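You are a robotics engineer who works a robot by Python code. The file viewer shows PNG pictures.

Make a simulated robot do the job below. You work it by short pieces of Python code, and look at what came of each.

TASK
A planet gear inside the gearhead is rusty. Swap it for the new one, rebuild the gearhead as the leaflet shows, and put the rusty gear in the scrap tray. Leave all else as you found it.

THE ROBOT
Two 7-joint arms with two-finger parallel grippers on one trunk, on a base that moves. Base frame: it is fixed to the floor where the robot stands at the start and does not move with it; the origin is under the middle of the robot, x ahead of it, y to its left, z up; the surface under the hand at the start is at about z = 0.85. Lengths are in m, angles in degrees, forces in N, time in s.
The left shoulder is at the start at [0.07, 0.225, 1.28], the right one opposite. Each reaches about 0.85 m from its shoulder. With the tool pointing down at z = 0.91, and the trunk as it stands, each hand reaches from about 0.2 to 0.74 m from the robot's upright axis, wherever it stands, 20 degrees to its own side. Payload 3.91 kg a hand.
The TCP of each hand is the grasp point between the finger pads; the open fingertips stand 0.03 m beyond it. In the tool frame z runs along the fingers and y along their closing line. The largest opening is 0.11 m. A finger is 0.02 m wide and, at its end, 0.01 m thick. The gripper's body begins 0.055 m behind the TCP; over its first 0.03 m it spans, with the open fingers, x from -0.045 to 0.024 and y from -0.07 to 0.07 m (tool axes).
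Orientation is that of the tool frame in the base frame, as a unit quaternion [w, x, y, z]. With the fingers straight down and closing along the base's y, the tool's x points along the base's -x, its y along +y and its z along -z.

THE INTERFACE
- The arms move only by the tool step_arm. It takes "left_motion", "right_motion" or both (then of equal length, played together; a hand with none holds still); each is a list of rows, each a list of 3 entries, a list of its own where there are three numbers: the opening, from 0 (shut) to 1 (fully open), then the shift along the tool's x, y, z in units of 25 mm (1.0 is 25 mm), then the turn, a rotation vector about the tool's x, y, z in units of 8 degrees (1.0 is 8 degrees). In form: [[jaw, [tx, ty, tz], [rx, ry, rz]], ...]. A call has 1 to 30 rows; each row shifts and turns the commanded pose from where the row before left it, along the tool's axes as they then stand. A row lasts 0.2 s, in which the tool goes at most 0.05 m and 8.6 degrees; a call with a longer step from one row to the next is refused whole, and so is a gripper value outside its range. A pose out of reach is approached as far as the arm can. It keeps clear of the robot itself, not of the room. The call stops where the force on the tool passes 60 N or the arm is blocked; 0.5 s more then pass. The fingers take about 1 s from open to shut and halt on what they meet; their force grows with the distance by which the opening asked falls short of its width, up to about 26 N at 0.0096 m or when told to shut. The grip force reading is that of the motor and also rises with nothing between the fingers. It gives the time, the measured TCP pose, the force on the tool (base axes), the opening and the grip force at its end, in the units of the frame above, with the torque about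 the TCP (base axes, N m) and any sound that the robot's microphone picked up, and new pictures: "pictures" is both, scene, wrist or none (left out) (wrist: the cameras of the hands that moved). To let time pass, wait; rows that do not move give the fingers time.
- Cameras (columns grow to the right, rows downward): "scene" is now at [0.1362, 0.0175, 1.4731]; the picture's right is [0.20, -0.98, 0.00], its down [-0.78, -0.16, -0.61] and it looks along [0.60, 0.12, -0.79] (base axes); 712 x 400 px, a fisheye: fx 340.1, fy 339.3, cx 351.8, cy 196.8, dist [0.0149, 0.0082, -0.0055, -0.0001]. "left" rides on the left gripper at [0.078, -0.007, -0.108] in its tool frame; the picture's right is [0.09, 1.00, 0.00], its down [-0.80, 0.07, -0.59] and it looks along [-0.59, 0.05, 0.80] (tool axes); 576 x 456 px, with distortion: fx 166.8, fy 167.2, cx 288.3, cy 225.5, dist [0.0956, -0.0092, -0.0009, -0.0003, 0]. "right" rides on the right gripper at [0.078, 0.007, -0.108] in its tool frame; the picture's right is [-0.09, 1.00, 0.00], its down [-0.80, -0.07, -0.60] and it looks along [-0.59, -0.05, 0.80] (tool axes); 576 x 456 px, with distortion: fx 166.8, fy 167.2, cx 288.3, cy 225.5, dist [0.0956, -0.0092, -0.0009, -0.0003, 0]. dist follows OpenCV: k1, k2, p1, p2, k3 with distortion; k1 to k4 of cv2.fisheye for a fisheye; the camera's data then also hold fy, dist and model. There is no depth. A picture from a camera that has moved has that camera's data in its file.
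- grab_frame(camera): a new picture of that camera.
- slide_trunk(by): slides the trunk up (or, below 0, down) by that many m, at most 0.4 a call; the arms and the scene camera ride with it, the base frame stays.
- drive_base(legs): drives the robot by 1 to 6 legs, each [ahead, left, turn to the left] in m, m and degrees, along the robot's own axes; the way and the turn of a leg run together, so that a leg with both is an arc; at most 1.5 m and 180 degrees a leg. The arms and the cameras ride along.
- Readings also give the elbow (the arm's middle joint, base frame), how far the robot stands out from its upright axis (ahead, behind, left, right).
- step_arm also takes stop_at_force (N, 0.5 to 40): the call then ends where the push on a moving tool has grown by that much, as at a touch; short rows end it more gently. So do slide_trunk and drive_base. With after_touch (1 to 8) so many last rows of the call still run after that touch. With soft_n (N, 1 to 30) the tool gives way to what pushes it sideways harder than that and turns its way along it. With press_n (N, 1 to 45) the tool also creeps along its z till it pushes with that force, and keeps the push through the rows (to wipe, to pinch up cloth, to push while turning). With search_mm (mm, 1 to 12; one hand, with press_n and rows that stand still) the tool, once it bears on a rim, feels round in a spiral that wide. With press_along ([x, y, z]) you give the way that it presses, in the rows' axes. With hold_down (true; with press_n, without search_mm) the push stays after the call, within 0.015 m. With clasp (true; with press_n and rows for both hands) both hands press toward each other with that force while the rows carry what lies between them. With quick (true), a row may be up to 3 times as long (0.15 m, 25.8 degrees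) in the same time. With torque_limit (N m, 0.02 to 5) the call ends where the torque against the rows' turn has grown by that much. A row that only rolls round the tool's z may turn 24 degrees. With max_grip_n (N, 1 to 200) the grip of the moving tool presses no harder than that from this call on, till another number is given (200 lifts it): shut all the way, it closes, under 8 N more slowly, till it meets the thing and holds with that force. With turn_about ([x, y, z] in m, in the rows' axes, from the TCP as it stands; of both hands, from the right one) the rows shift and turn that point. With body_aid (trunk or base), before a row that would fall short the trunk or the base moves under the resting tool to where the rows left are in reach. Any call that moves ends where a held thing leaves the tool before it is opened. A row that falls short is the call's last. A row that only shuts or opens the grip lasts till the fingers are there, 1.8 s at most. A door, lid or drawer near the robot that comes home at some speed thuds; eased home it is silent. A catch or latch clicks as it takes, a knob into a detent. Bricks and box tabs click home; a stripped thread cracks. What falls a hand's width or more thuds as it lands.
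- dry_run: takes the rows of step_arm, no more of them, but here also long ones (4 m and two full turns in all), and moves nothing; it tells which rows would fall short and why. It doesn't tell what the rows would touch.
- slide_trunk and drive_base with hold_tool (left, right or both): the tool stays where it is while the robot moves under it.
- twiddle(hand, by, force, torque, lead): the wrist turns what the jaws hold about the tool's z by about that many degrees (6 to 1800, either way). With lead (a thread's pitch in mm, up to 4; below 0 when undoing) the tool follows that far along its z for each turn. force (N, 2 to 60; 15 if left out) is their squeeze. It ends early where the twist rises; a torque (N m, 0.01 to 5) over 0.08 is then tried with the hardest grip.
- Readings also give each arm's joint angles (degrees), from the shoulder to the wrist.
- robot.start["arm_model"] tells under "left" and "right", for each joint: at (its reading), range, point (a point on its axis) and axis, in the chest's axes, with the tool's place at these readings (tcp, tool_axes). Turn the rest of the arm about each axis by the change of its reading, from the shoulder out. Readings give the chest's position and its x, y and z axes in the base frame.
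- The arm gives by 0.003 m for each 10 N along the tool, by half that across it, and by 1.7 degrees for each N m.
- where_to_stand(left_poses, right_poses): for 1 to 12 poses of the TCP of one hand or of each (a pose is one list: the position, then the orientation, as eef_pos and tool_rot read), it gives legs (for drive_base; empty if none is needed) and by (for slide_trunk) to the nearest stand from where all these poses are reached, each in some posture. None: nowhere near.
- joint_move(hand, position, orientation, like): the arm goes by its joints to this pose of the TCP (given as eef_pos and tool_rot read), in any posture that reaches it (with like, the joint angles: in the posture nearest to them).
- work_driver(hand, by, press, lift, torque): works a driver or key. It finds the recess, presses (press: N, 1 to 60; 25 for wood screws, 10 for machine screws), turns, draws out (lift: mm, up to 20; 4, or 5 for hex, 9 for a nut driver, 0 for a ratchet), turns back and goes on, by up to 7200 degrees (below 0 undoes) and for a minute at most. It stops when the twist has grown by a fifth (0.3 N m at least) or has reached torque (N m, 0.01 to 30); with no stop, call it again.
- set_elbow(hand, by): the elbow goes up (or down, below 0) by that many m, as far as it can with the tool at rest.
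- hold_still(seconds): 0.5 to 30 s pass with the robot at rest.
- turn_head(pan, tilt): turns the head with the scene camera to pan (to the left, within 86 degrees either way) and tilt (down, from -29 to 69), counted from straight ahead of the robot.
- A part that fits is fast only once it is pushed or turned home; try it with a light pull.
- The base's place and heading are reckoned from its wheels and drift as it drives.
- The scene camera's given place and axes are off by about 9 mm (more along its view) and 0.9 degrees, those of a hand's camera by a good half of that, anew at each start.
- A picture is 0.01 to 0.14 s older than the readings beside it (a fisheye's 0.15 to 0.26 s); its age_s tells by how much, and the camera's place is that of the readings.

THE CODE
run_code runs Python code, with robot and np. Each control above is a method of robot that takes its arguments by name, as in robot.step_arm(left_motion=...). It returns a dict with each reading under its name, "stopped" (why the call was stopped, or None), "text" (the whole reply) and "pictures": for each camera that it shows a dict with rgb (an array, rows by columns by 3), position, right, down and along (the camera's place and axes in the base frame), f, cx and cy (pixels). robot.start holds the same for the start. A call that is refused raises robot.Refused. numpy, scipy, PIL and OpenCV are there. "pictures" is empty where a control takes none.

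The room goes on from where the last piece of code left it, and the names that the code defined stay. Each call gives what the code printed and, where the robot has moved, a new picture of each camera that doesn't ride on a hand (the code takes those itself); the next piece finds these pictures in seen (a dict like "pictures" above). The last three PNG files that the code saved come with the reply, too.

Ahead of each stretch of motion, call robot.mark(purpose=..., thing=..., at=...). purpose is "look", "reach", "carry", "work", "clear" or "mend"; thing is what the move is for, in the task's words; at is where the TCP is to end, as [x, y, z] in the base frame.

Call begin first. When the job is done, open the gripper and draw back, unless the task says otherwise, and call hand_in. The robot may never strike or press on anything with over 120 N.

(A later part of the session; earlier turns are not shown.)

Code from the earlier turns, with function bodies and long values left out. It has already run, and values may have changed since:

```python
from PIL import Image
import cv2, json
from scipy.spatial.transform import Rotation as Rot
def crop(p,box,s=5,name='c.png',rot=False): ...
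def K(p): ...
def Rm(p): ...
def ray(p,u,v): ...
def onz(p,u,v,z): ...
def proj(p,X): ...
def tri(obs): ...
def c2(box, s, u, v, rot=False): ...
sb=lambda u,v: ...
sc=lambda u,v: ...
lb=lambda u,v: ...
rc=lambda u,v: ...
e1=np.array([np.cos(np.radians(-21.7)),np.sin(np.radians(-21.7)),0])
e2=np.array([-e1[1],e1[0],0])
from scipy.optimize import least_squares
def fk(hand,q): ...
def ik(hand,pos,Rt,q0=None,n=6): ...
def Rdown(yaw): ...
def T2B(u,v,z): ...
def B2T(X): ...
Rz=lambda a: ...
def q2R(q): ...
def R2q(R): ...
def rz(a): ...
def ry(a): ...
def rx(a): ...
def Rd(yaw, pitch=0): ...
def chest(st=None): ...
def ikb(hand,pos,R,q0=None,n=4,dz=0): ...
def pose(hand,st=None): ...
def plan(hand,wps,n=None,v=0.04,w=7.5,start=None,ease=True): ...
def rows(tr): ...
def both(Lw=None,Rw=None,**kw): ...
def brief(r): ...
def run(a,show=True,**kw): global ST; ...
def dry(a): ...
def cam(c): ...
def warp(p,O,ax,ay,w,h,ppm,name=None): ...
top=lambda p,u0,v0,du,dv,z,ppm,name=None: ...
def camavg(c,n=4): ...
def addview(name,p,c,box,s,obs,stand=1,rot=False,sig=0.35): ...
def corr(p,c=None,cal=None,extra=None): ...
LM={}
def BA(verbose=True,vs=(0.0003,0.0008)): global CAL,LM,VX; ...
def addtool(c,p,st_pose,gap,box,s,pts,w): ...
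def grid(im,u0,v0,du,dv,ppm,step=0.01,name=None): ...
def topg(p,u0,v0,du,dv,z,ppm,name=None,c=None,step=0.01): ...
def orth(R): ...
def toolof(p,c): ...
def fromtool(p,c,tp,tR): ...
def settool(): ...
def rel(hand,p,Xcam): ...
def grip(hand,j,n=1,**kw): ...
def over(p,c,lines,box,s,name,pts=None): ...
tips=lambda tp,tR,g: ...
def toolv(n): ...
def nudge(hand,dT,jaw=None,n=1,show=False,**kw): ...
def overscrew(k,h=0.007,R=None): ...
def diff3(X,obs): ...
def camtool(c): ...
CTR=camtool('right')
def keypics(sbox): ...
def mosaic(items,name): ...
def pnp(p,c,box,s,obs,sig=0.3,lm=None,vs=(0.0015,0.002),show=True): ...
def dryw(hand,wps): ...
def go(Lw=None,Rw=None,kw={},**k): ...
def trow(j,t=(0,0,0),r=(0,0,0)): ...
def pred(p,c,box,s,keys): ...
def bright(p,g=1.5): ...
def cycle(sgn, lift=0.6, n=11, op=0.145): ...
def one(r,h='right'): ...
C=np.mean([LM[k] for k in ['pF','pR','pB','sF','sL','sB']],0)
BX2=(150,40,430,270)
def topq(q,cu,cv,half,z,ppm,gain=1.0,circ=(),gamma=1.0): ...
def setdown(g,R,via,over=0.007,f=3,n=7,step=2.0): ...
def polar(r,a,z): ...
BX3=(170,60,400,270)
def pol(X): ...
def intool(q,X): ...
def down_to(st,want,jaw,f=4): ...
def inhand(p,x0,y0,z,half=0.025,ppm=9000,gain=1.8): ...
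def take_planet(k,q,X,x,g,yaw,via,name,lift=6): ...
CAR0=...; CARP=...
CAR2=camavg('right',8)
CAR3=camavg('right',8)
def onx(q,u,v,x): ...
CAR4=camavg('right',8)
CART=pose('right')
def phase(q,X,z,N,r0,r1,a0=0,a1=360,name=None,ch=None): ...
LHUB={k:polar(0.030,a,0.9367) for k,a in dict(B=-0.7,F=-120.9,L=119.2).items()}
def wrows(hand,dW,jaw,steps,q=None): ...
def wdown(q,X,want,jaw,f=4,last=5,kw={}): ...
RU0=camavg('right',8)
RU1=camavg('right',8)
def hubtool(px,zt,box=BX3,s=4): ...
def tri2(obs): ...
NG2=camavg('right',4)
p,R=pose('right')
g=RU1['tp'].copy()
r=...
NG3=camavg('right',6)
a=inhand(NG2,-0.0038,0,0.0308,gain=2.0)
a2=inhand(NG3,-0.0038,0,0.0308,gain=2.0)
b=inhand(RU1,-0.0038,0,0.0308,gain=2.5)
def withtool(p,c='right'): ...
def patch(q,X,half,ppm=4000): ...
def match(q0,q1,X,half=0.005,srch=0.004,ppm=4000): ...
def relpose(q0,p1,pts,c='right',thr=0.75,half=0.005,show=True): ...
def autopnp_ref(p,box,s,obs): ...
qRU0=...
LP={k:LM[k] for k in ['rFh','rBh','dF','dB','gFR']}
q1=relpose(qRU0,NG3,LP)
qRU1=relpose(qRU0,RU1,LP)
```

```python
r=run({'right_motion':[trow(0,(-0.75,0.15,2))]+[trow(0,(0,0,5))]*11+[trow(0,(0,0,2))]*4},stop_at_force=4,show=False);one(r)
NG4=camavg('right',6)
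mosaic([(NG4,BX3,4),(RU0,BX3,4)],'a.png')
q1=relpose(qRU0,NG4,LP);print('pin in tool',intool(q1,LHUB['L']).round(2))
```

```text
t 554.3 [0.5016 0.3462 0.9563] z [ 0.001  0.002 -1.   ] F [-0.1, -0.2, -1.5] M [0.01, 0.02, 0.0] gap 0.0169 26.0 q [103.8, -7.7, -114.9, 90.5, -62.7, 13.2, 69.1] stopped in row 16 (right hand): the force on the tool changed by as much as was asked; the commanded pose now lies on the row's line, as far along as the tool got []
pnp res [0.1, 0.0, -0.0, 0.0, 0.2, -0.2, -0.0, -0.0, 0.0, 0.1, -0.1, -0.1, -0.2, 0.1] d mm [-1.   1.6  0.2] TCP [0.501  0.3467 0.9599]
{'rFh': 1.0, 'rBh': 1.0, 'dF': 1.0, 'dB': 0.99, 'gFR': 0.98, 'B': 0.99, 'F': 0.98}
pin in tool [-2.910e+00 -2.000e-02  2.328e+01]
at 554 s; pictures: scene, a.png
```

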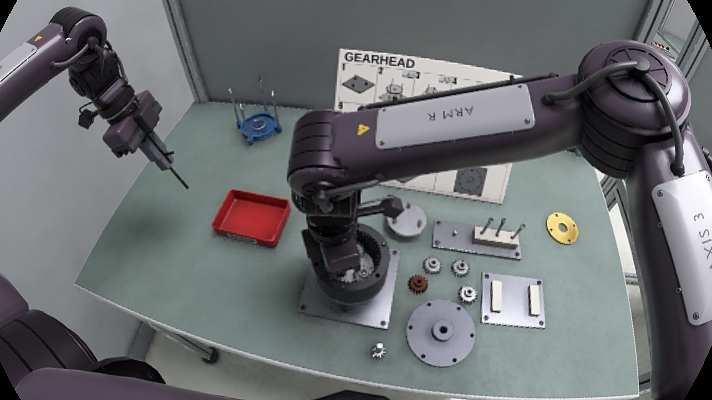

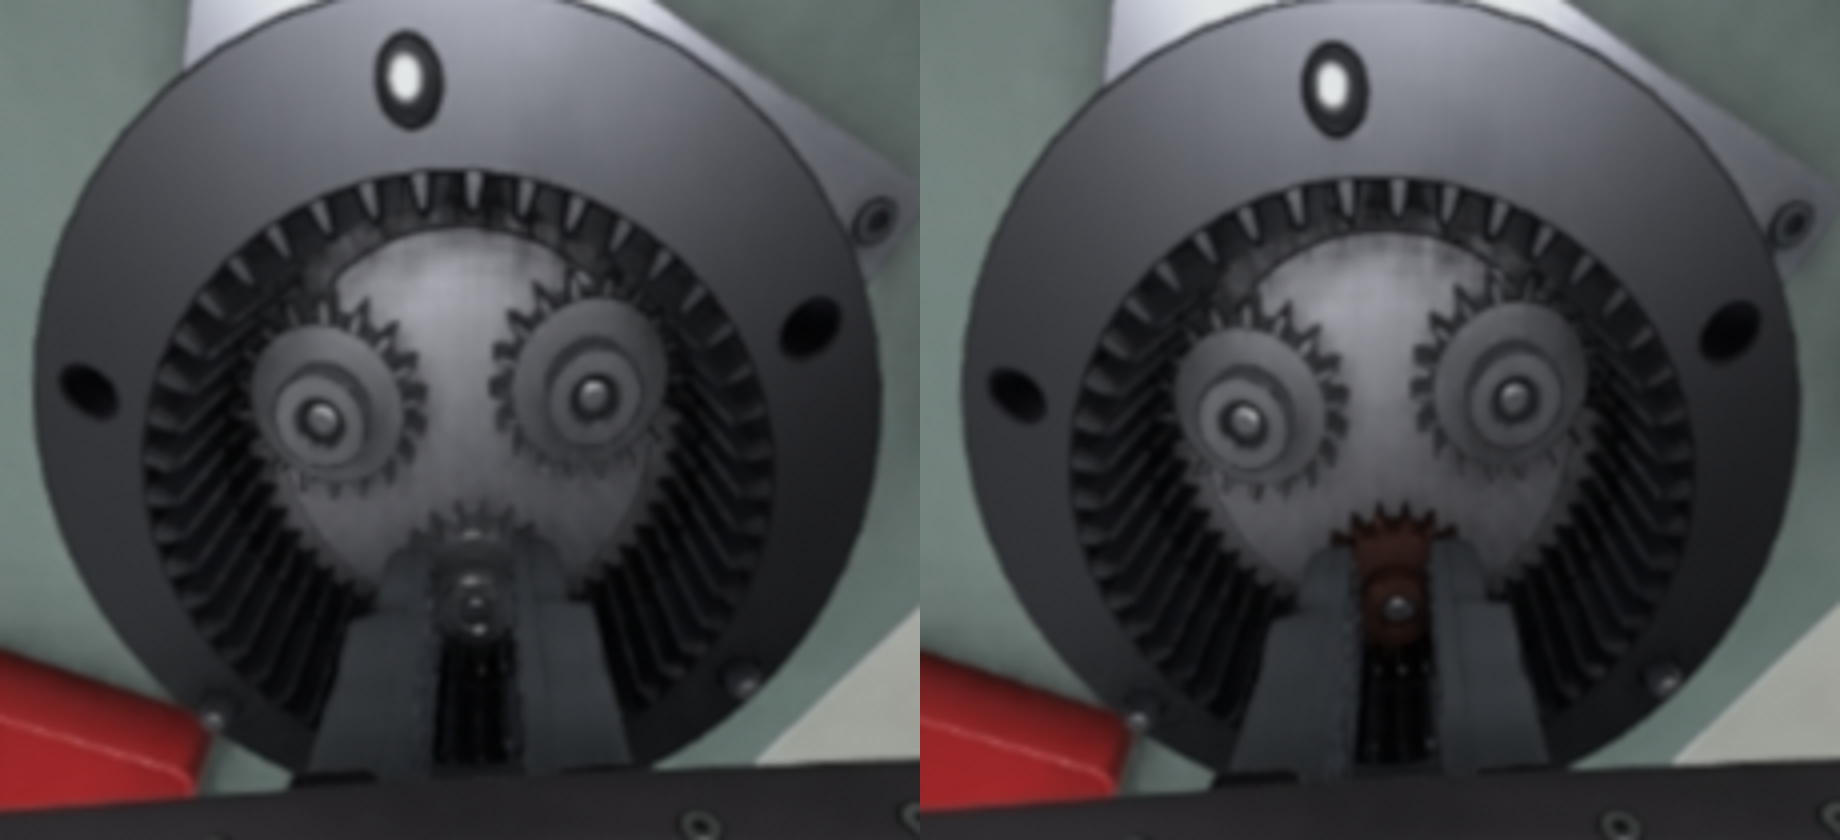

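```python
p,R=pose('right')
robot.mark(purpose='clear',thing='new planet gear',at=[float(x) for x in p+[0,0,0.055]])
r=run({'right_motion':[trow(0.19),trow(0.19,(0.3,0,-4)),trow(0.19,(0,0,-10)),trow(0.19,(0,0,-18)),trow(0.19,(0,0,-15)),trow(0.19,(0,0,-8))]},show=False);one(r)
NG5=camavg('right',6)
crop(NG5,(200,90,380,240),7,'a.png')
q5=relpose(qRU0,NG5,LP)
mosaic([(CAR3,BX2,3),(CAR4,BX2,3)],'b.png')
mosaic([(CAR0,BX2,3),(CAR2,BX2,3)],'c.png')
for n in ['CAR0','CAR1','CAR2','CAR3','CAR4']:
    if n in globals(): print(n,B2T(globals()[n]['tp']).round(4),B2T(globals()[n]['tR'][:,0]).round(3))
print(B2T(CART[0]) if isinstance(CART,tuple) else CART, CARP)
```

```text
t 555.9 [0.5017 0.346  1.0116] z [ 0.003  0.003 -1.   ] F [-0.2, 0.9, 0.5] M [-0.02, 0.01, 0.03] gap 0.0208 0.0 q [109.2, -5.3, -109.5, 93.2, -67.3, 17.6, 69.4]  []
pnp res [0.1, -0.0, -0.1, -0.2, -0.7, -0.9, -0.1, 1.1, -0.1, 0.0, 0.3, 0.1, 0.2, 0.1] d mm [-1.1  0.2  0.4] TCP [0.5014 0.3455 1.0147]
{'rFh': 0.99, 'rBh': 0.99, 'dF': 0.79, 'dB': 0.83, 'gFR': 0.91, 'B': 0.94, 'F': 0.96}
CAR0 [0.5006 0.2988 0.9735] [0.52  0.854 0.003]
CAR1 [0.5007 0.2984 0.9788] [ 0.522  0.853 -0.   ]
CAR2 [0.5009 0.2981 1.0392] [ 0.522  0.853 -0.   ]
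CAR3 [0.6502 0.2054 0.9091] [0.514 0.858 0.001]
CAR4 [0.6507 0.2053 0.9075] [0.513 0.859 0.005]
[0.6506881  0.20534187 0.9075    ] (array([0.5756, 0.0925, 0.9735]), array([[ 7.99239832e-01,  6.01011892e-01,  6.29310905e-04],
       [ 6.01003901e-01, -7.99233839e-01,  4.42515446e-03],
       [ 3.16253702e-03, -3.15854140e-03, -9.99990011e-01]]))
at 556 s; pictures: scene, a.png, b.png, c.png
```

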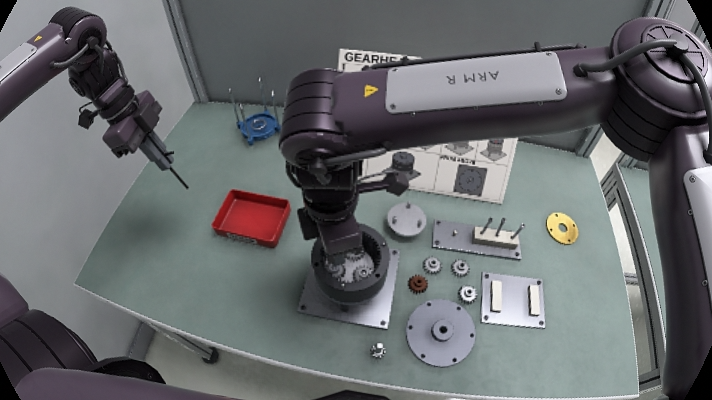

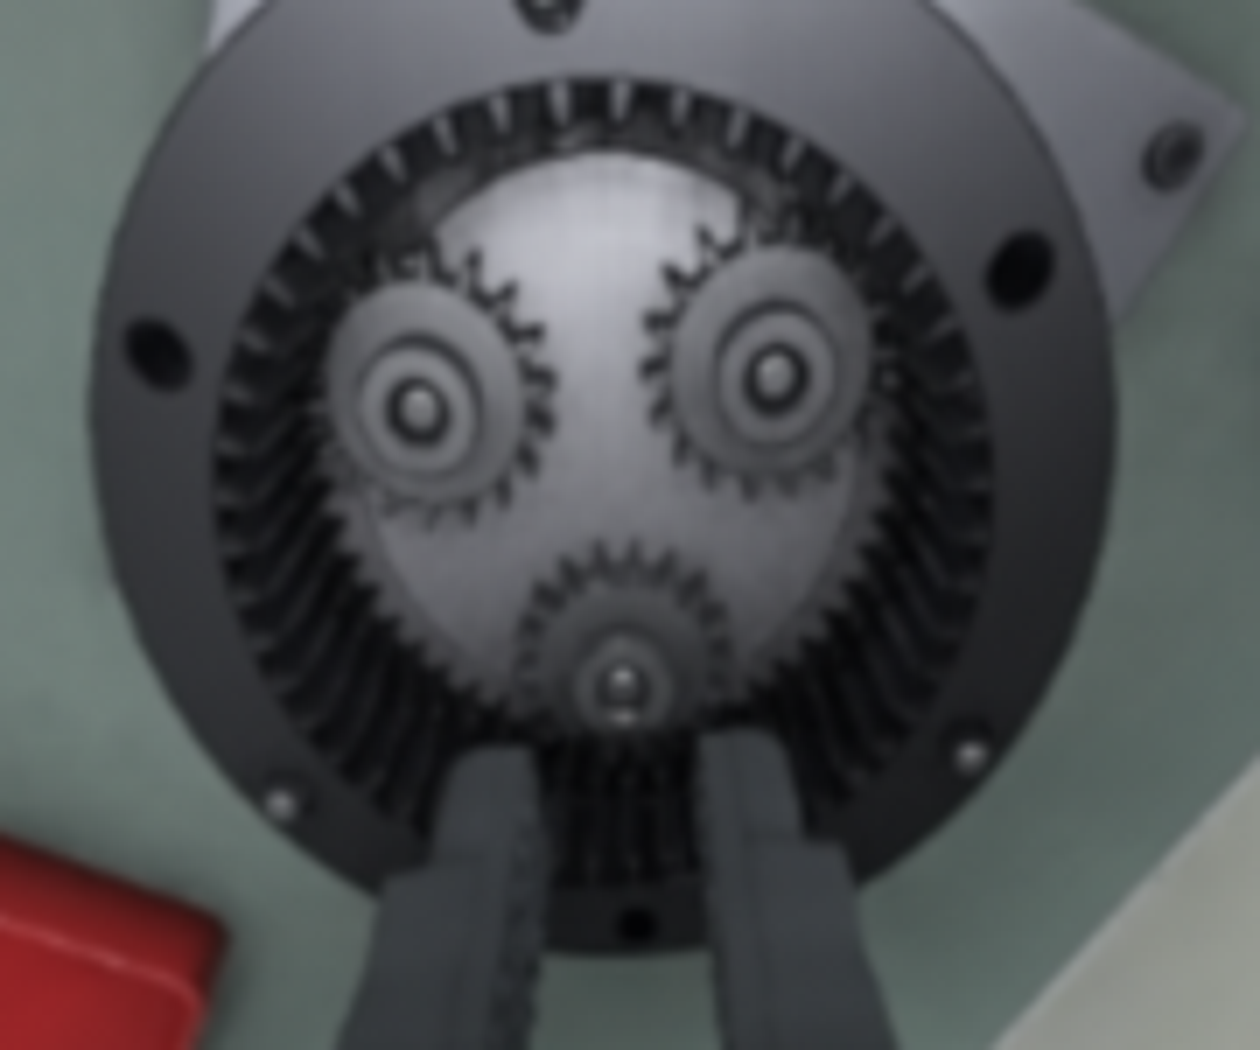

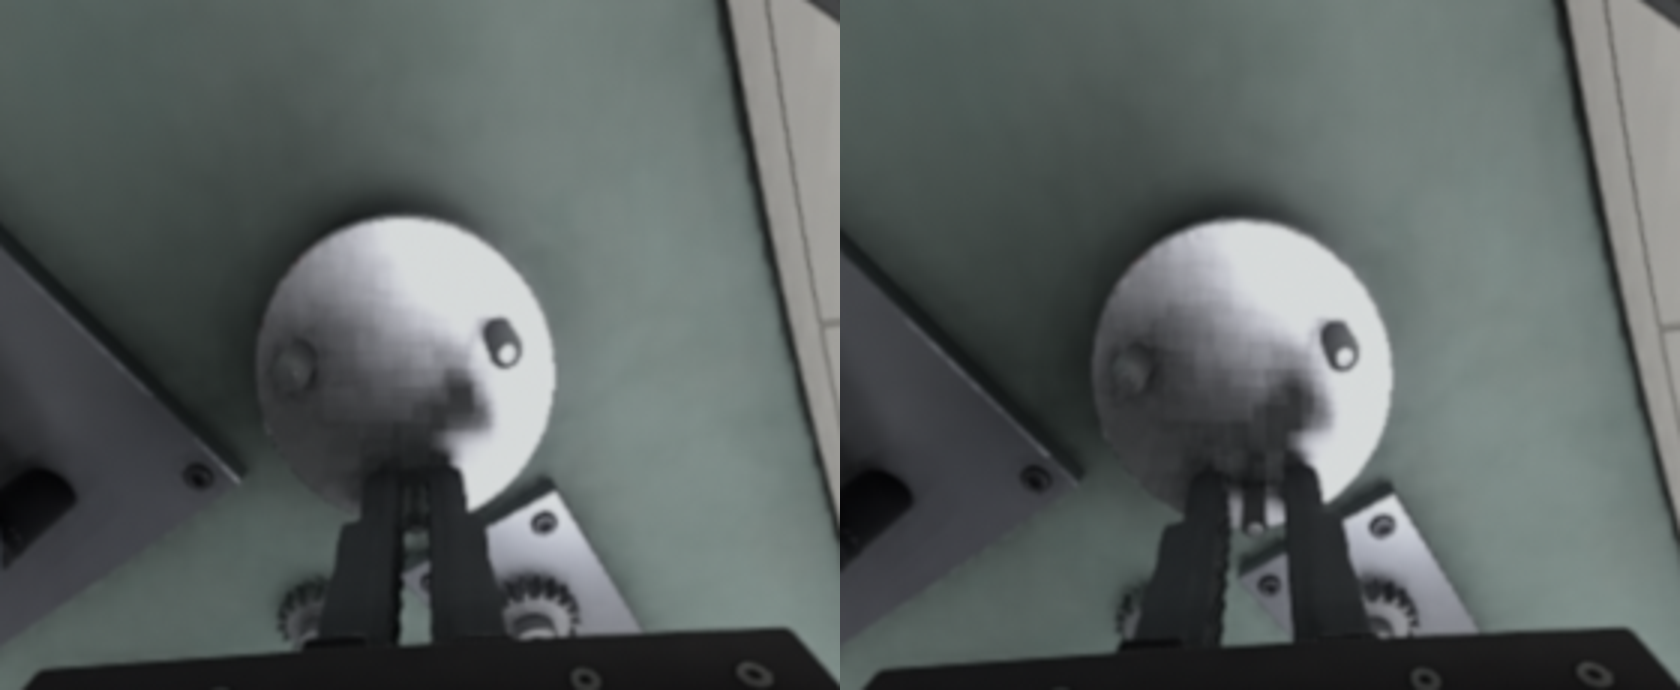

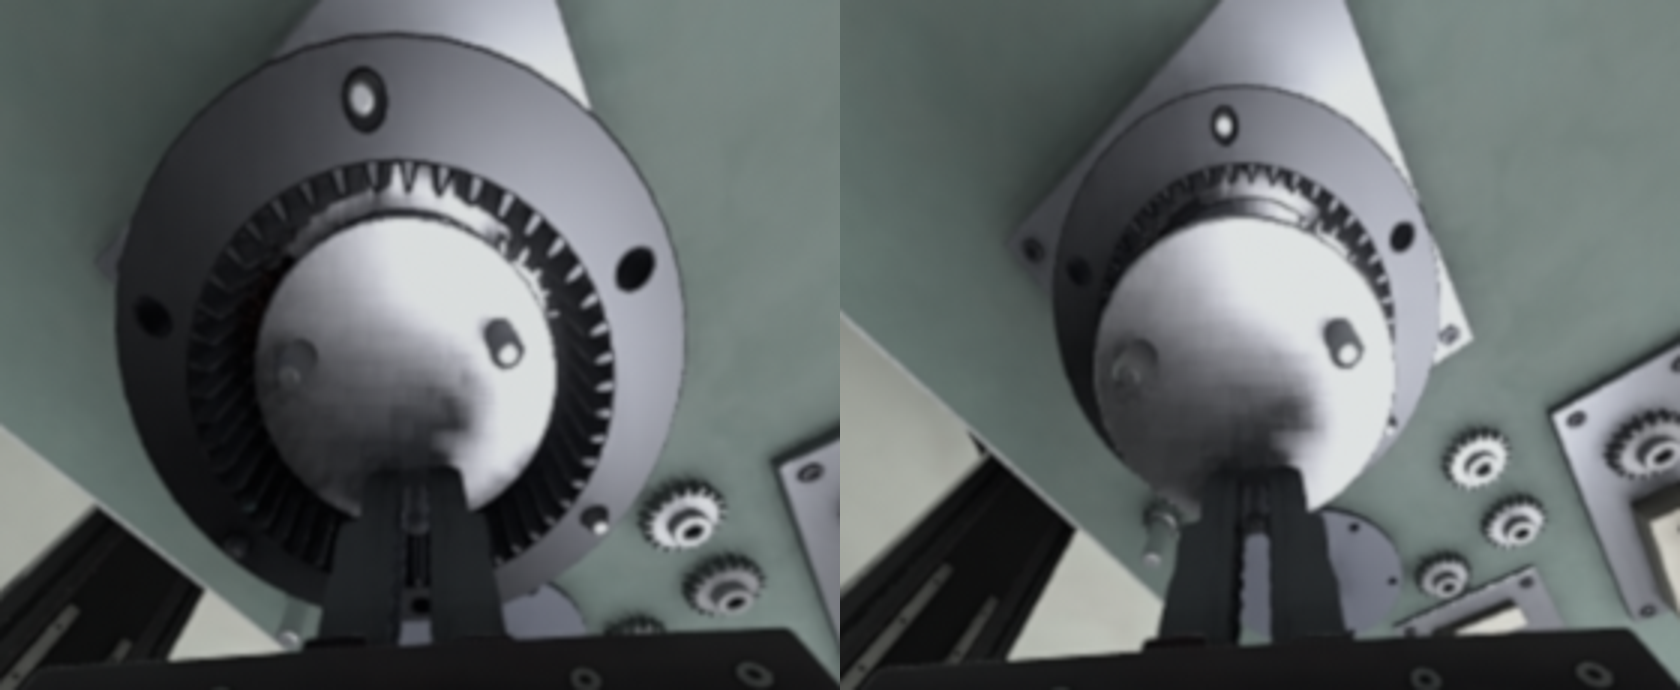

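```python
g=CAR4['tp'].copy()
robot.mark(purpose='reach',thing='upper carrier',at=[float(x) for x in g])
r=go(Rw=[(T2B(0.545,0.305,1.03),Rd(-205),0.17),(T2B(0.635,0.22,1.0),Rd(-135),0.16),(g+[0,0,0.045],Rd(-121),0.16),(g+[0,0,0.024],Rd(-121),0.16,0.015)],kw=dict(show=False));one(r)
CB0=camavg('right',6)
mosaic([(CB0,BX2,3),(CAR4,BX2,3)],'a.png')
qC4=withtool(CAR4)
zt=qC4['tp'][2]-0.0127
PB=onz(qC4,*c2(BX2,3,1346-840,355),zt);PF=onz(qC4,*c2(BX2,3,1256-840,528),zt)
print(B2T(PB).round(4),B2T(PF).round(4),np.linalg.norm(PB-PF),intool(qC4,PF).round(1))
CP={'pinB':PB,'gBR':LM['gBR'],'rBL':LM['rBL'],'rFL':LM['rFL']}
print({k:((proj(qC4,X)[0]+.5-BX2[:2])*3).round(0).tolist() for k,X in CP.items()})
```

```text
t 560.2 [0.6522 0.2035 0.9305] z [-0.005 -0.004 -1.   ] F [-0.6, 0.1, 1.0] M [0.03, -0.01, 0.02] gap 0.0191 0.1 q [102.3, 5.1, -128.5, 74.5, -56.4, 21.2, -77.7]  []
[0.6953 0.2322 0.8969] [0.6506 0.2057 0.8969] 0.0518942361974652 [-0.4 -0.2 12.7]
{'pinB': [506.0, 355.0], 'gBR': [196.0, 479.0], 'rBL': [542.0, 525.0], 'rFL': [431.0, 584.0]}
at 560 s; pictures: scene, a.png
```

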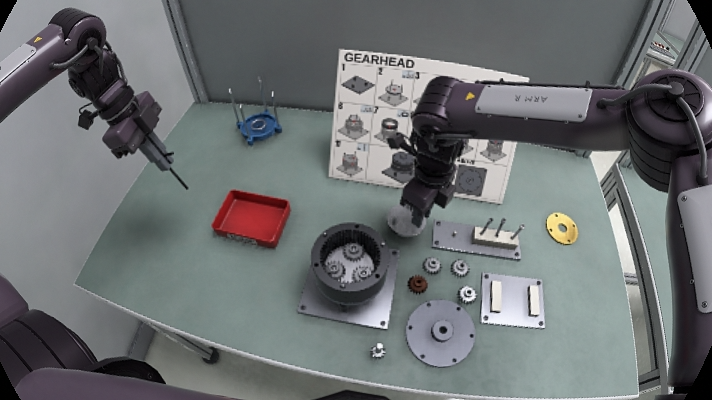

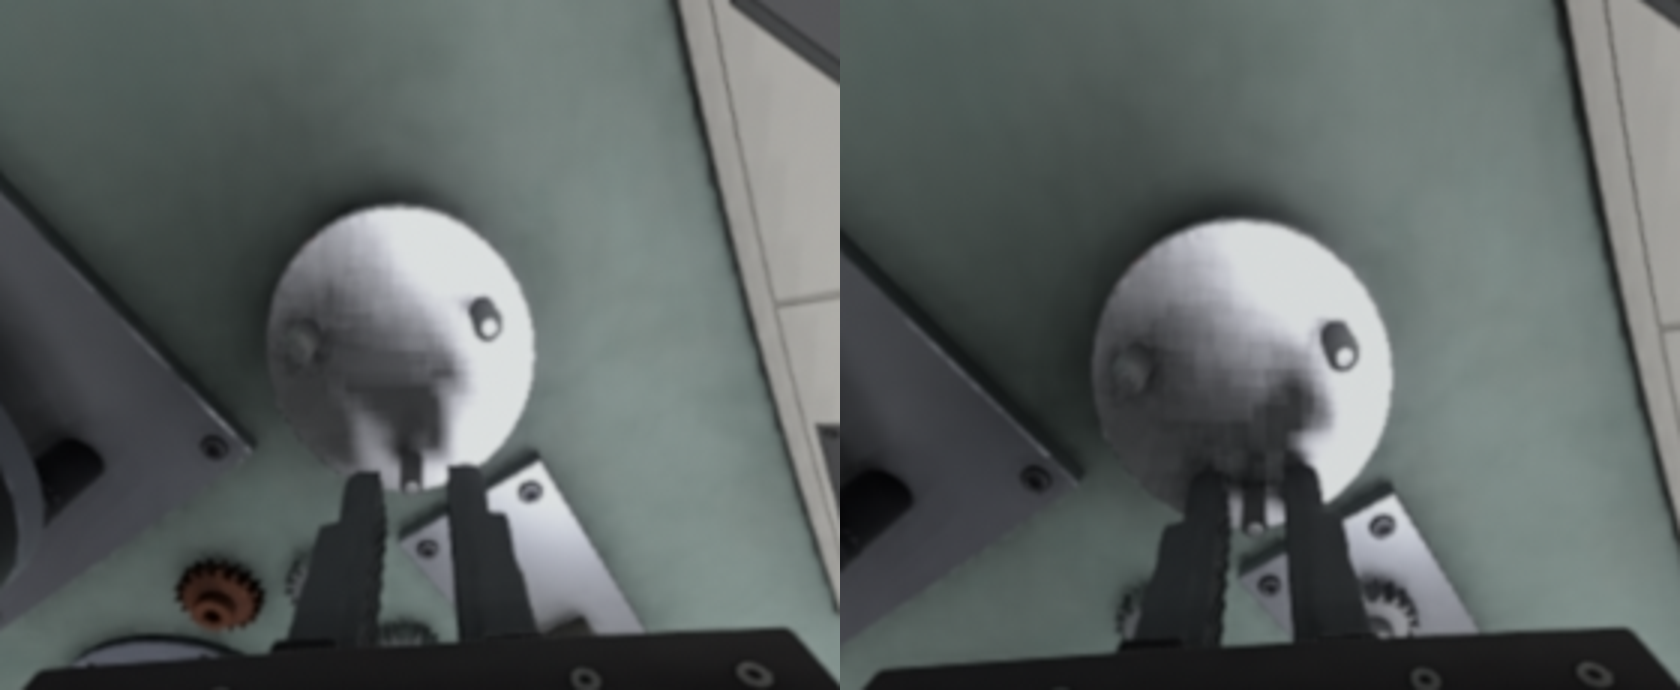

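```python
def refpts(q,box,s,d): return {k:onz(q,*c2(box,s,u,v),z) for k,(u,v,z) in d.items()}
CP=refpts(qC4,BX2,3,{'pinB':(506,355,zt),'gBR':(196,479,LM['gBR'][2]),'rBL':(542,525,LM['rBL'][2]),'rFL':(429,584,LM['rFL'][2]),'pinF':(416,528,zt)})
q1=relpose(qC4,CB0,CP,thr=0.6)
print('d',(B2T(qC4['tp']-q1['tp'])*1000).round(2),'rot',np.degrees(Rot.from_matrix(q1['tR'].T@qC4['tR']).as_rotvec()).round(2))
print(intool(q1,PF).round(2), intool(q1,onz(q1,*c2(BX2,3,412,486),zt)).round(2))
print(B2T(q1['tR'][:,2]).round(4),B2T(qC4['tR'][:,2]).round(4))
a=inhand(CAR0,0.03,0,0.0127,half=0.05,ppm=6000,gain=1.2);b=inhand(CAR3,0.03,0,0.0127,half=0.05,ppm=6000,gain=1.2);c=inhand(CAR4,0.03,0,0.0127,half=0.05,ppm=6000,gain=1.2)
Image.fromarray(np.hstack([a,b,c])).save('a.png')
```

```text
pnp res [-0.1, 0.1, -0.1, 0.0, 0.0, 0.2, 0.1, -0.0, 0.1, -0.2] d mm [-0.4  0.2 -0.3] TCP [0.6512 0.2045 0.9317]
{'pinB': 0.99, 'gBR': 0.98, 'rBL': 0.98, 'rFL': 0.96, 'pinF': 0.93}
d [ -0.25   1.41 -22.03] rot [-0.31  0.61 -0.36]
[ 0.95 -1.03 34.73] [ 1.47 -1.37 34.73]
[-0.0048 -0.0046 -1.    ] [ 0.0054  0.0017 -1.    ]
at 560 s; pictures: a.png
```

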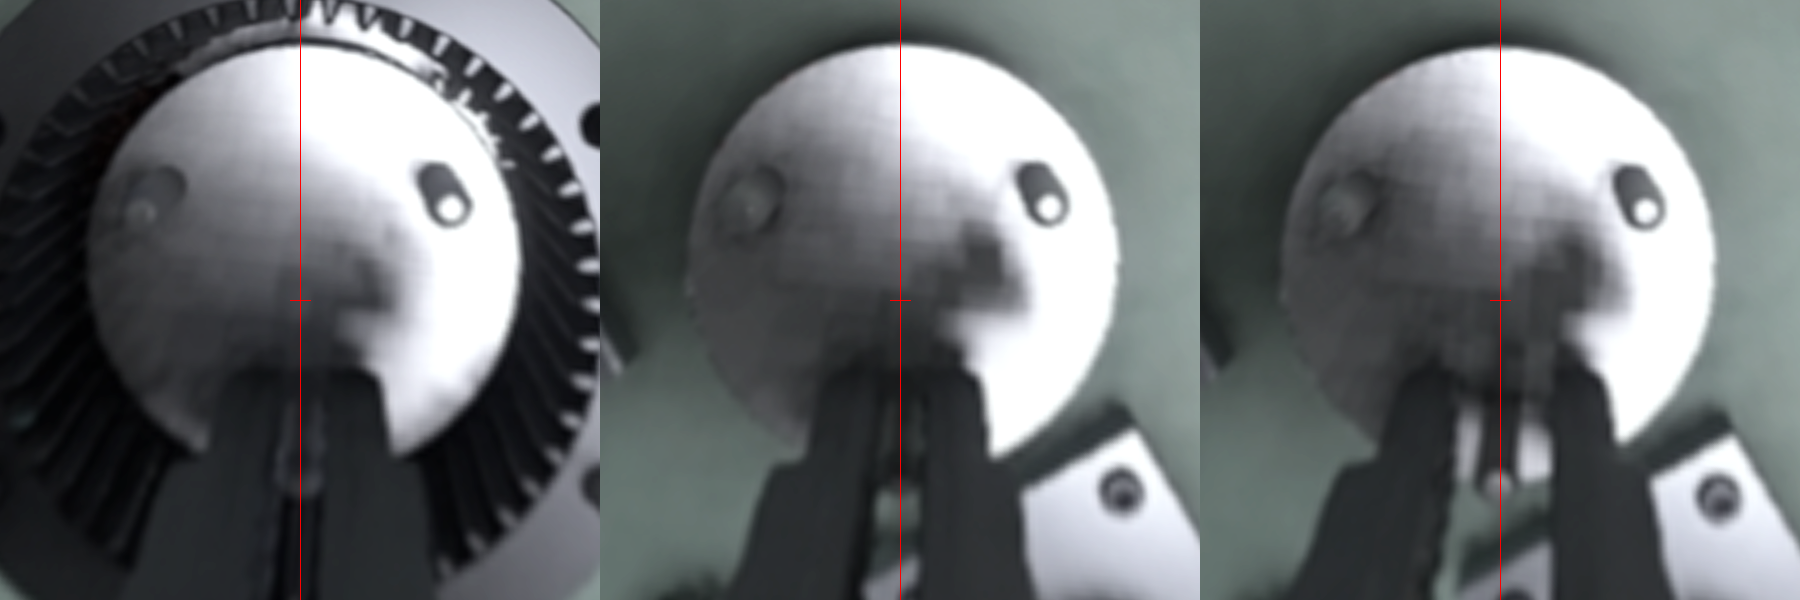

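```python
r=wdown(q1,PF,(-0.2,0.4,12.8),0.15,f=2.5)
CB1=camavg('right',5)
assert not r['stopped']
a=inhand(CAR0,0.03,0,0.0127,half=0.05,ppm=6000,gain=1.2);b=inhand(CB1,0.03,0,0.0127,half=0.05,ppm=6000,gain=1.2)
Image.fromarray(np.hstack([a,b])).save('a.png')
```

```text
t 561.8 [0.6493 0.2065 0.9093] z [ 0.  0. -1.] F [0.3, 0.1, 0.0] M [0.02, -0.02, -0.03] gap 0.0167 0.0 q [98.9, 5.5, -126.5, 72.9, -57.7, 18.3, -79.4]  []
at 562 s; pictures: scene, a.png
```

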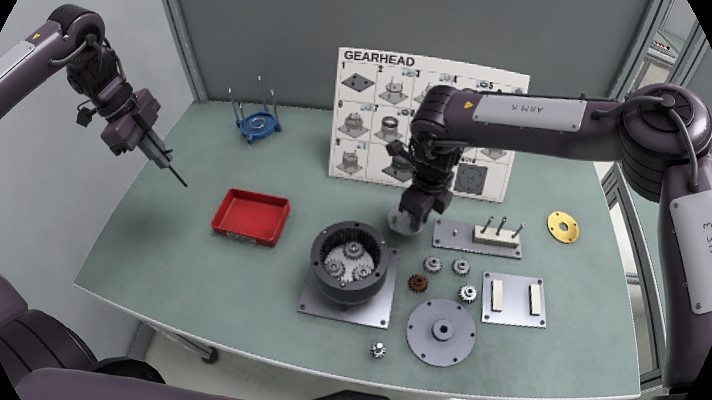

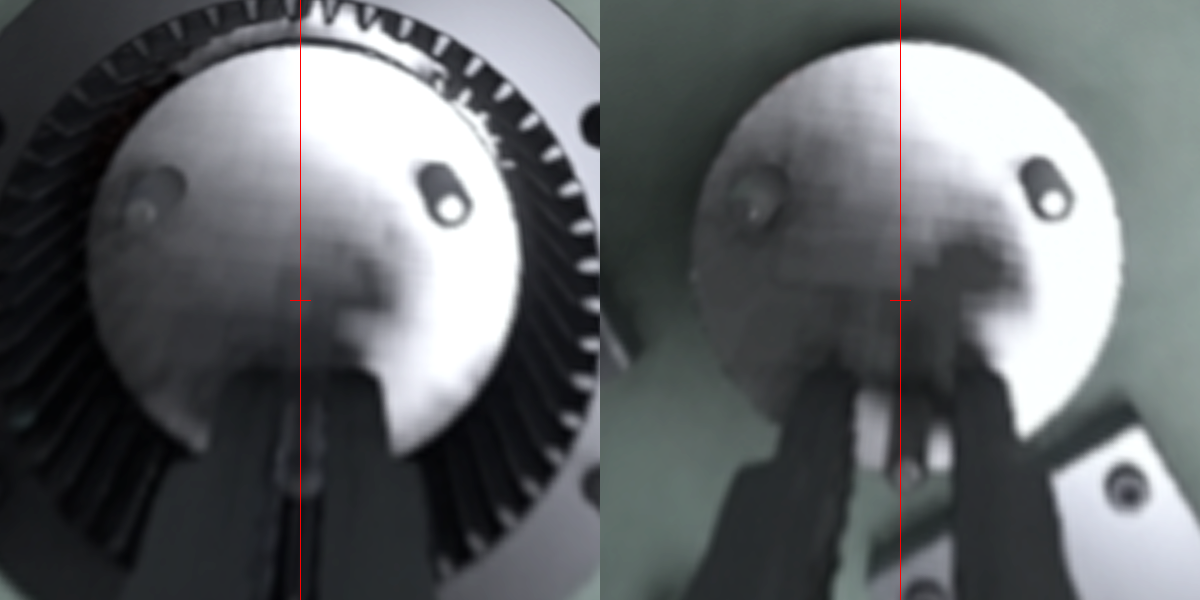

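```python
r=run({'right_motion':[trow(0.15,(0.5,1.1,0.4)),trow(0)]},show=False);one(r)
CB2=camavg('right',4)
p,R=pose('right');g=CAR2['tp'].copy()
robot.mark(purpose='carry',thing='upper carrier',at=[float(x) for x in CAR0['tp']])
r=go(Rw=[(p+[0,0,0.015],R,0,0.008),(p+[0,0,0.09],R,0,0.025),(T2B(0.62,0.225,1.055),Rd(-121),0,0.025),(g+[0,0,0.016],Rd(-121),0,0.025),(g,Rd(-121),0,0.01)],kw=dict(show=False));one(r)
CB3=camavg('right',6)
mosaic([(CB3,BX2,3),(CAR2,BX2,3)],'a.png')
a=inhand(CAR2,0.03,0,0.0127,half=0.05,ppm=6000,gain=1.2);b=inhand(CB2,0.03,0,0.0127,half=0.05,ppm=6000,gain=1.2);c=inhand(CB3,0.03,0,0.0127,half=0.05,ppm=6000,gain=1.2)
Image.fromarray(np.hstack([a,b,c])).save('b.png')
```

```text
t 562.7 [0.6517 0.2065 0.9081] z [-0.002 -0.001 -1.   ] F [-0.8, 0.0, 0.5] M [-0.03, -0.04, 0.0] gap 0.0074 26.2 q [98.7, 5.1, -126.7, 72.3, -57.6, 18.5, -79.6]  []
t 566.4 [0.5005 0.2975 1.0399] z [-0.007 -0.001 -1.   ] F [0.4, 0.6, -3.6] M [-0.07, 0.06, 0.02] gap 0.0074 25.7 q [112.8, 4.5, -107.1, 102.4, -70.1, 19.1, -51.4]  []
at 566 s; pictures: scene, a.png, b.png
```

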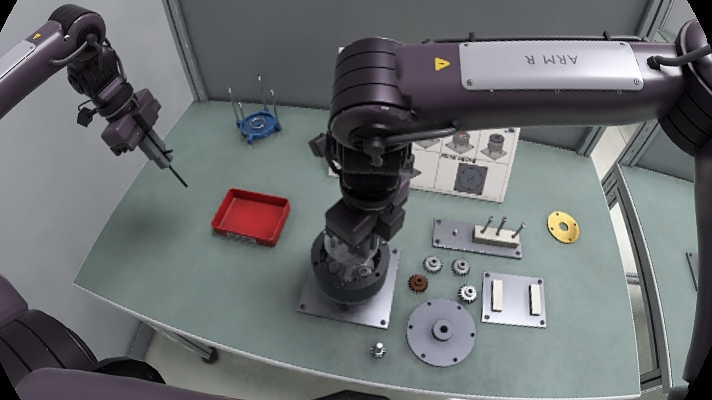

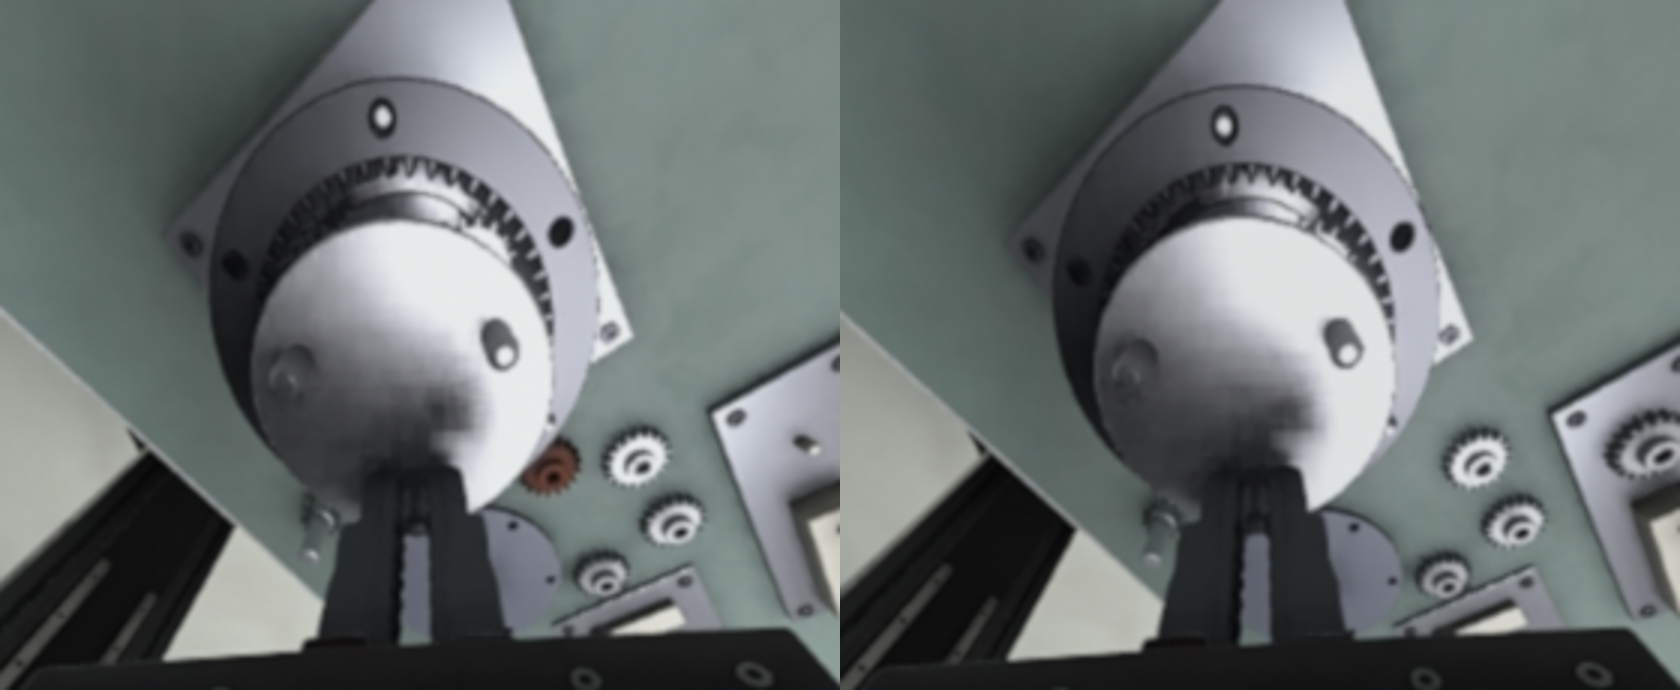

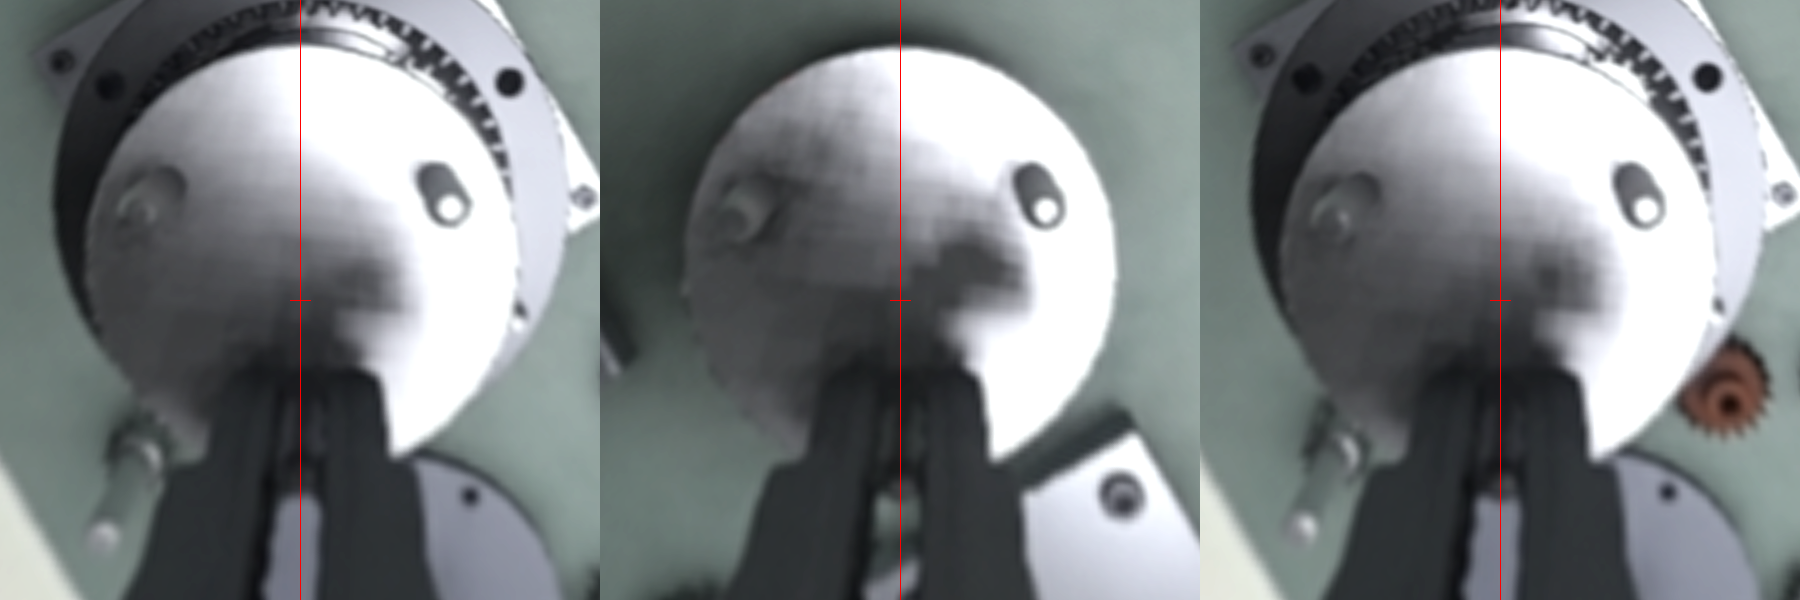

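```python
pred(CAR0,'right',BX2,3,['rLh','rBh','dF','dR','dB','gFL','gFR','gBL','gBR','rFh'])
qC0=pnp(CAR0,'right',BX2,3,{'rLh':(153,317),'rBh':(634,269),'dR':(600,525),'dB':(363,99),'rFh':(421,606),'dF':(234,549)},vs=(.003,.003))
qC2=pnp(CAR2,'right',BX2,3,{'rLh':(238,271),'rBh':(562,237),'dB':(384,125),'gBL':(192,248),'gBR':(611,334),'rBL':(736,419),'rFL':(685,581)},vs=(.003,.003))
CP2=refpts(qC2,BX2,3,{'rLh':(238,271,.9663),'rBh':(562,237,.9663),'dB':(384,125,.971),'gBL':(192,248,LM['gBL'][2]),'gBR':(611,334,LM['gBR'][2]),'rBL':(736,419,LM['rBL'][2]),'rFL':(685,581,LM['rFL'][2])})
q1=relpose(qC2,CB3,CP2,thr=0.7)
def toolq(p):
    q=dict(CTR);q['rgb']=p['rgb'];return q
def discfit(p,z=0.0319,r=0.0425,c0=(0.03,0.0),angs=np.r_[-125:126:3]):
    q=toolq(p);g=p['rgb'].astype(np.float32).mean(2);pts=[]
    for a in np.radians(angs):
        rr=np.arange(r-0.004,r+0.004,0.0001);Pn=np.c_[c0[0]+rr*np.cos(a),c0[1]+rr*np.sin(a),np.full(len(rr),z)]
        uv=proj(q,Pn).astype(np.float32);v=cv2.remap(g,uv[None,:,0],uv[None,:,1],cv2.INTER_CUBIC)[0]
        d=-np.gradient(cv2.GaussianBlur(v[None],(0,0),2)[0]);i=d.argmax()
        if d[i]>1.0 and 2<i<len(rr)-3: pts.append(Pn[i,:2])
    pts=np.array(pts);so=least_squares(lambda x:(np.linalg.norm(pts-x[:2],axis=1)-x[2])/0.0002,[*c0,r],loss='cauchy',x_scale=.001)
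    return (so.x*1000).round(2),len(pts)
def pinB(p):
    q0=toolq(CAR0);X=onz(q0,*c2(BX2,3,508,353),0.0127)
    global e1,e2
    s1,s2=e1,e2;e1,e2=np.array([1.,0,0]),np.array([0,1.,0])
    try: Y,s=match(q0,toolq(p),X,0.005)
    finally: e1,e2=s1,s2
    return (Y*1000).round(2),round(float(s),2)
for n in ['CAR0','CAR2','CAR3','CB2','CB3']: print(n,discfit(globals()[n]),pinB(globals()[n]))
for n,qq in [('C0',qC0),('C2',qC2),('now',q1)]:
    print(n,'axis in tool at sun level',intool(qq,C*[1,1,0]+[0,0,0.925]).round(2),'z',B2T(qq['tR'][:,2]).round(4),'yaw',round(np.degrees(np.arctan2(*B2T(qq['tR'][:,0])[1::-1])),2),B2T(qq['tp']).round(4))
```

```text
{'rLh': [148, 321], 'rBh': [636, 273], 'dF': [231, 556], 'dR': [601, 530], 'dB': [359, 98], 'gFL': [128, 272], 'gFR': [376, 544], 'gBL': [470, -123], 'gBR': [656, 376], 'rFh': [423, 611]}
pnp res [0.2, 0.1, -0.1, 0.5, -0.3, 0.0, -0.2, -0.5, 0.7, -0.2, 0.1, 0.3] d mm [-0.4  0.1  2.4] TCP [0.4997 0.2972 0.9769]
pnp res [-0.3, 0.3, -1.8, 0.2, 2.5, -0.1, 68.0, -42.3, -16.8, 23.0, 4.2, 0.1, -1.3, -36.0] d mm [-79.    2.1  -6.1] TCP [0.4728 0.2891 1.016 ]
pnp res [0.1, -0.3, 0.5, -0.0, -4.4, 0.3] d mm [-0.5 -1.1  4. ] TCP [0.5011 0.2951 1.0444]
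{'rLh': 0.96, 'rBh': 0.96, 'dB': 0.92, 'gBL': 0.0, 'gBR': 0.0, 'rBL': 0.0, 'rFL': 0.0}
CAR0 (array([29.52, -0.46, 41.71]), 84) (array([45.68, 24.96, 12.7 ]), 1.0)
CAR2 (array([29.68, -0.92, 41.71]), 77) (array([45.71, 24.89, 12.7 ]), 0.99)
CAR3 (array([29.9 , -0.62, 41.45]), 73) (array([45.85, 24.67, 12.7 ]), 0.99)
CB2 (array([29.14, -1.24, 41.73]), 75) (array([45.44, 24.08, 12.7 ]), 0.97)
CB3 (array([28.8 , -1.64, 42.02]), 76) (array([45.4 , 24.12, 12.7 ]), 0.99)
C0 axis in tool at sun level [29.67 -0.83 52.09] z [-0.0019  0.0078 -1.    ] yaw 58.7 [0.4997 0.2972 0.9769]
C2 axis in tool at sun level [ 17.99  -6.61 104.03] z [ 0.3688  0.1532 -0.9168] yaw 60.19 [0.4728 0.2891 1.016 ]
now axis in tool at sun level [ 31.3   -2.62 119.35] z [-0.0049  0.0012 -1.    ] yaw 59.04 [0.5011 0.2951 1.0444]
at 566 s; pictures: none, as the robot has not moved
```

```python
pred(CAR2,'right',BX2,3,['rLh','rBh','dF','dR','dB','gFL','gFR','gBL','gBR','rBL','rFL','kBL','kFL'])
o={'rLh':(238,271),'rBh':(562,237),'dB':(384,125),'gFL':(192,248),'gBR':(611,334),'rFL':(736,419),'kBL':(685,581)}
qC2=pnp(CAR2,'right',BX2,3,o,vs=(.003,.003))
CP2=refpts(qC2,BX2,3,{k:(*o[k],LM[k][2]) for k in o})
q1=relpose(qC2,CB3,CP2,thr=0.7)
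for n,qq in [('C0',qC0),('C2',qC2),('now',q1)]:
    print(n,'axis in tool at sun level',intool(qq,C*[1,1,0]+[0,0,0.925]).round(2),'z',B2T(qq['tR'][:,2]).round(4),'yaw',round(np.degrees(np.arctan2(*B2T(qq['tR'][:,0])[1::-1])),2),B2T(qq['tp']).round(4))
```

```text
{'rLh': [231, 275], 'rBh': [558, 240], 'dF': [279, 454], 'dR': [545, 433], 'dB': [376, 126], 'gFL': [187, 250], 'gFR': [380, 484], 'gBL': [451, -43], 'gBR': [606, 336], 'rBL': [837, 364], 'rFL': [732, 420], 'kBL': [684, 583], 'kFL': [568, 632]}
pnp res [0.1, 0.2, 0.3, 0.2, -0.2, -0.4, 0.1, -0.0, -0.4, 0.1, -0.2, -0.3, 0.2, 0.2] d mm [-0.9  0.9  1.7] TCP [0.5002 0.2974 1.0424]
pnp res [0.3, -0.0, 0.1, -0.0, -0.3, 0.0, -0.1, -0.1, -0.1, 0.1, -0.0, 0.0, 0.2, -0.0] d mm [-0.3 -0.6  1.8] TCP [0.5003 0.2957 1.0424]
{'rLh': 0.97, 'rBh': 1.0, 'dB': 0.97, 'gFL': 0.99, 'gBR': 0.97, 'rFL': 0.99, 'kBL': 0.98}
C0 axis in tool at sun level [29.67 -0.83 52.09] z [-0.0019  0.0078 -1.    ] yaw 58.7 [0.4997 0.2972 0.9769]
C2 axis in tool at sun level [ 29.72  -0.6  117.39] z [-0.0066  0.0028 -1.    ] yaw 58.67 [0.5002 0.2974 1.0424]
now axis in tool at sun level [ 31.42  -1.11 117.26] z [-0.0107  0.0016 -0.9999] yaw 58.94 [0.5003 0.2957 1.0424]
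at 566 s; pictures: none, as the robot has not moved
```

```python
cin=np.array([29.0,-1.55,52.0])  # sun place in the tool, mm
Xs=C*[1,1,0]+[0,0,0.925]
dW=(Xs-(q1['tp']+q1['tR']@(cin/1000)))*1000;print(B2T(dW).round(2))
Rq=q1['tR'];rw=[trow(0,Rq.T@np.array([dW[0]*.5,dW[1]*.5,-4]),(0,0,0.75)),trow(0,Rq.T@np.array([dW[0]*.5,dW[1]*.5,-8]),(0,0,0.75))]
rw+=[trow(0,Rq.T@np.array([0,0,-d])) for d in (10,10,10,6,3)]
r=run({'right_motion':rw},turn_about=[0.029,-0.0015,0.052],show=False);one(r)
CB4=camavg('right',6)
CP0=refpts(qC0,BX2,3,{'rLh':(153,317,.9663),'rBh':(634,269,.9663),'dR':(600,525,.971),'dB':(363,99,.971),'rFh':(421,606,.9663),'dF':(234,549,.971)})
q1=relpose(qC0,CB4,CP0,thr=0.7)
def carinfo(qq,p):
    print('axis in tool',intool(qq,Xs).round(2),'z',B2T(qq['tR'][:,2]).round(4),'yaw',round(np.degrees(np.arctan2(*B2T(qq['tR'][:,0])[1::-1])),2),discfit(p),pinB(p))
carinfo(q1,CB4)
mosaic([(CB4,BX2,3),(CAR0,BX2,3)],'a.png')
```

```text
[  0.93   1.95 -65.27]
t 568.1 [0.5005 0.2982 0.989 ] z [-0.003  0.    -1.   ] F [-1.0, -0.1, -3.6] M [-0.06, 0.08, -0.02] gap 0.0074 26.0 q [107.2, 2.6, -111.2, 100.6, -66.6, 13.2, -50.4]  []
pnp res [-0.0, -0.1, 0.2, -0.1, -0.1, 0.2, -0.2, 0.2, 0.2, -0.0, 0.0, -0.2] d mm [-2.   0.6  2.1] TCP [0.5    0.2979 0.9924]
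{'rLh': 0.99, 'rBh': 0.99, 'dR': 0.92, 'dB': 0.97, 'rFh': 0.99, 'dF': 1.0}
axis in tool [28.87 -1.53 67.56] z [ 0.0024  0.004  -1.    ] yaw 57.68 (array([28.86, -1.25, 41.83]), 84) (array([45.42, 24.15, 12.7 ]), 0.99)
at 568 s; pictures: scene, a.png
```

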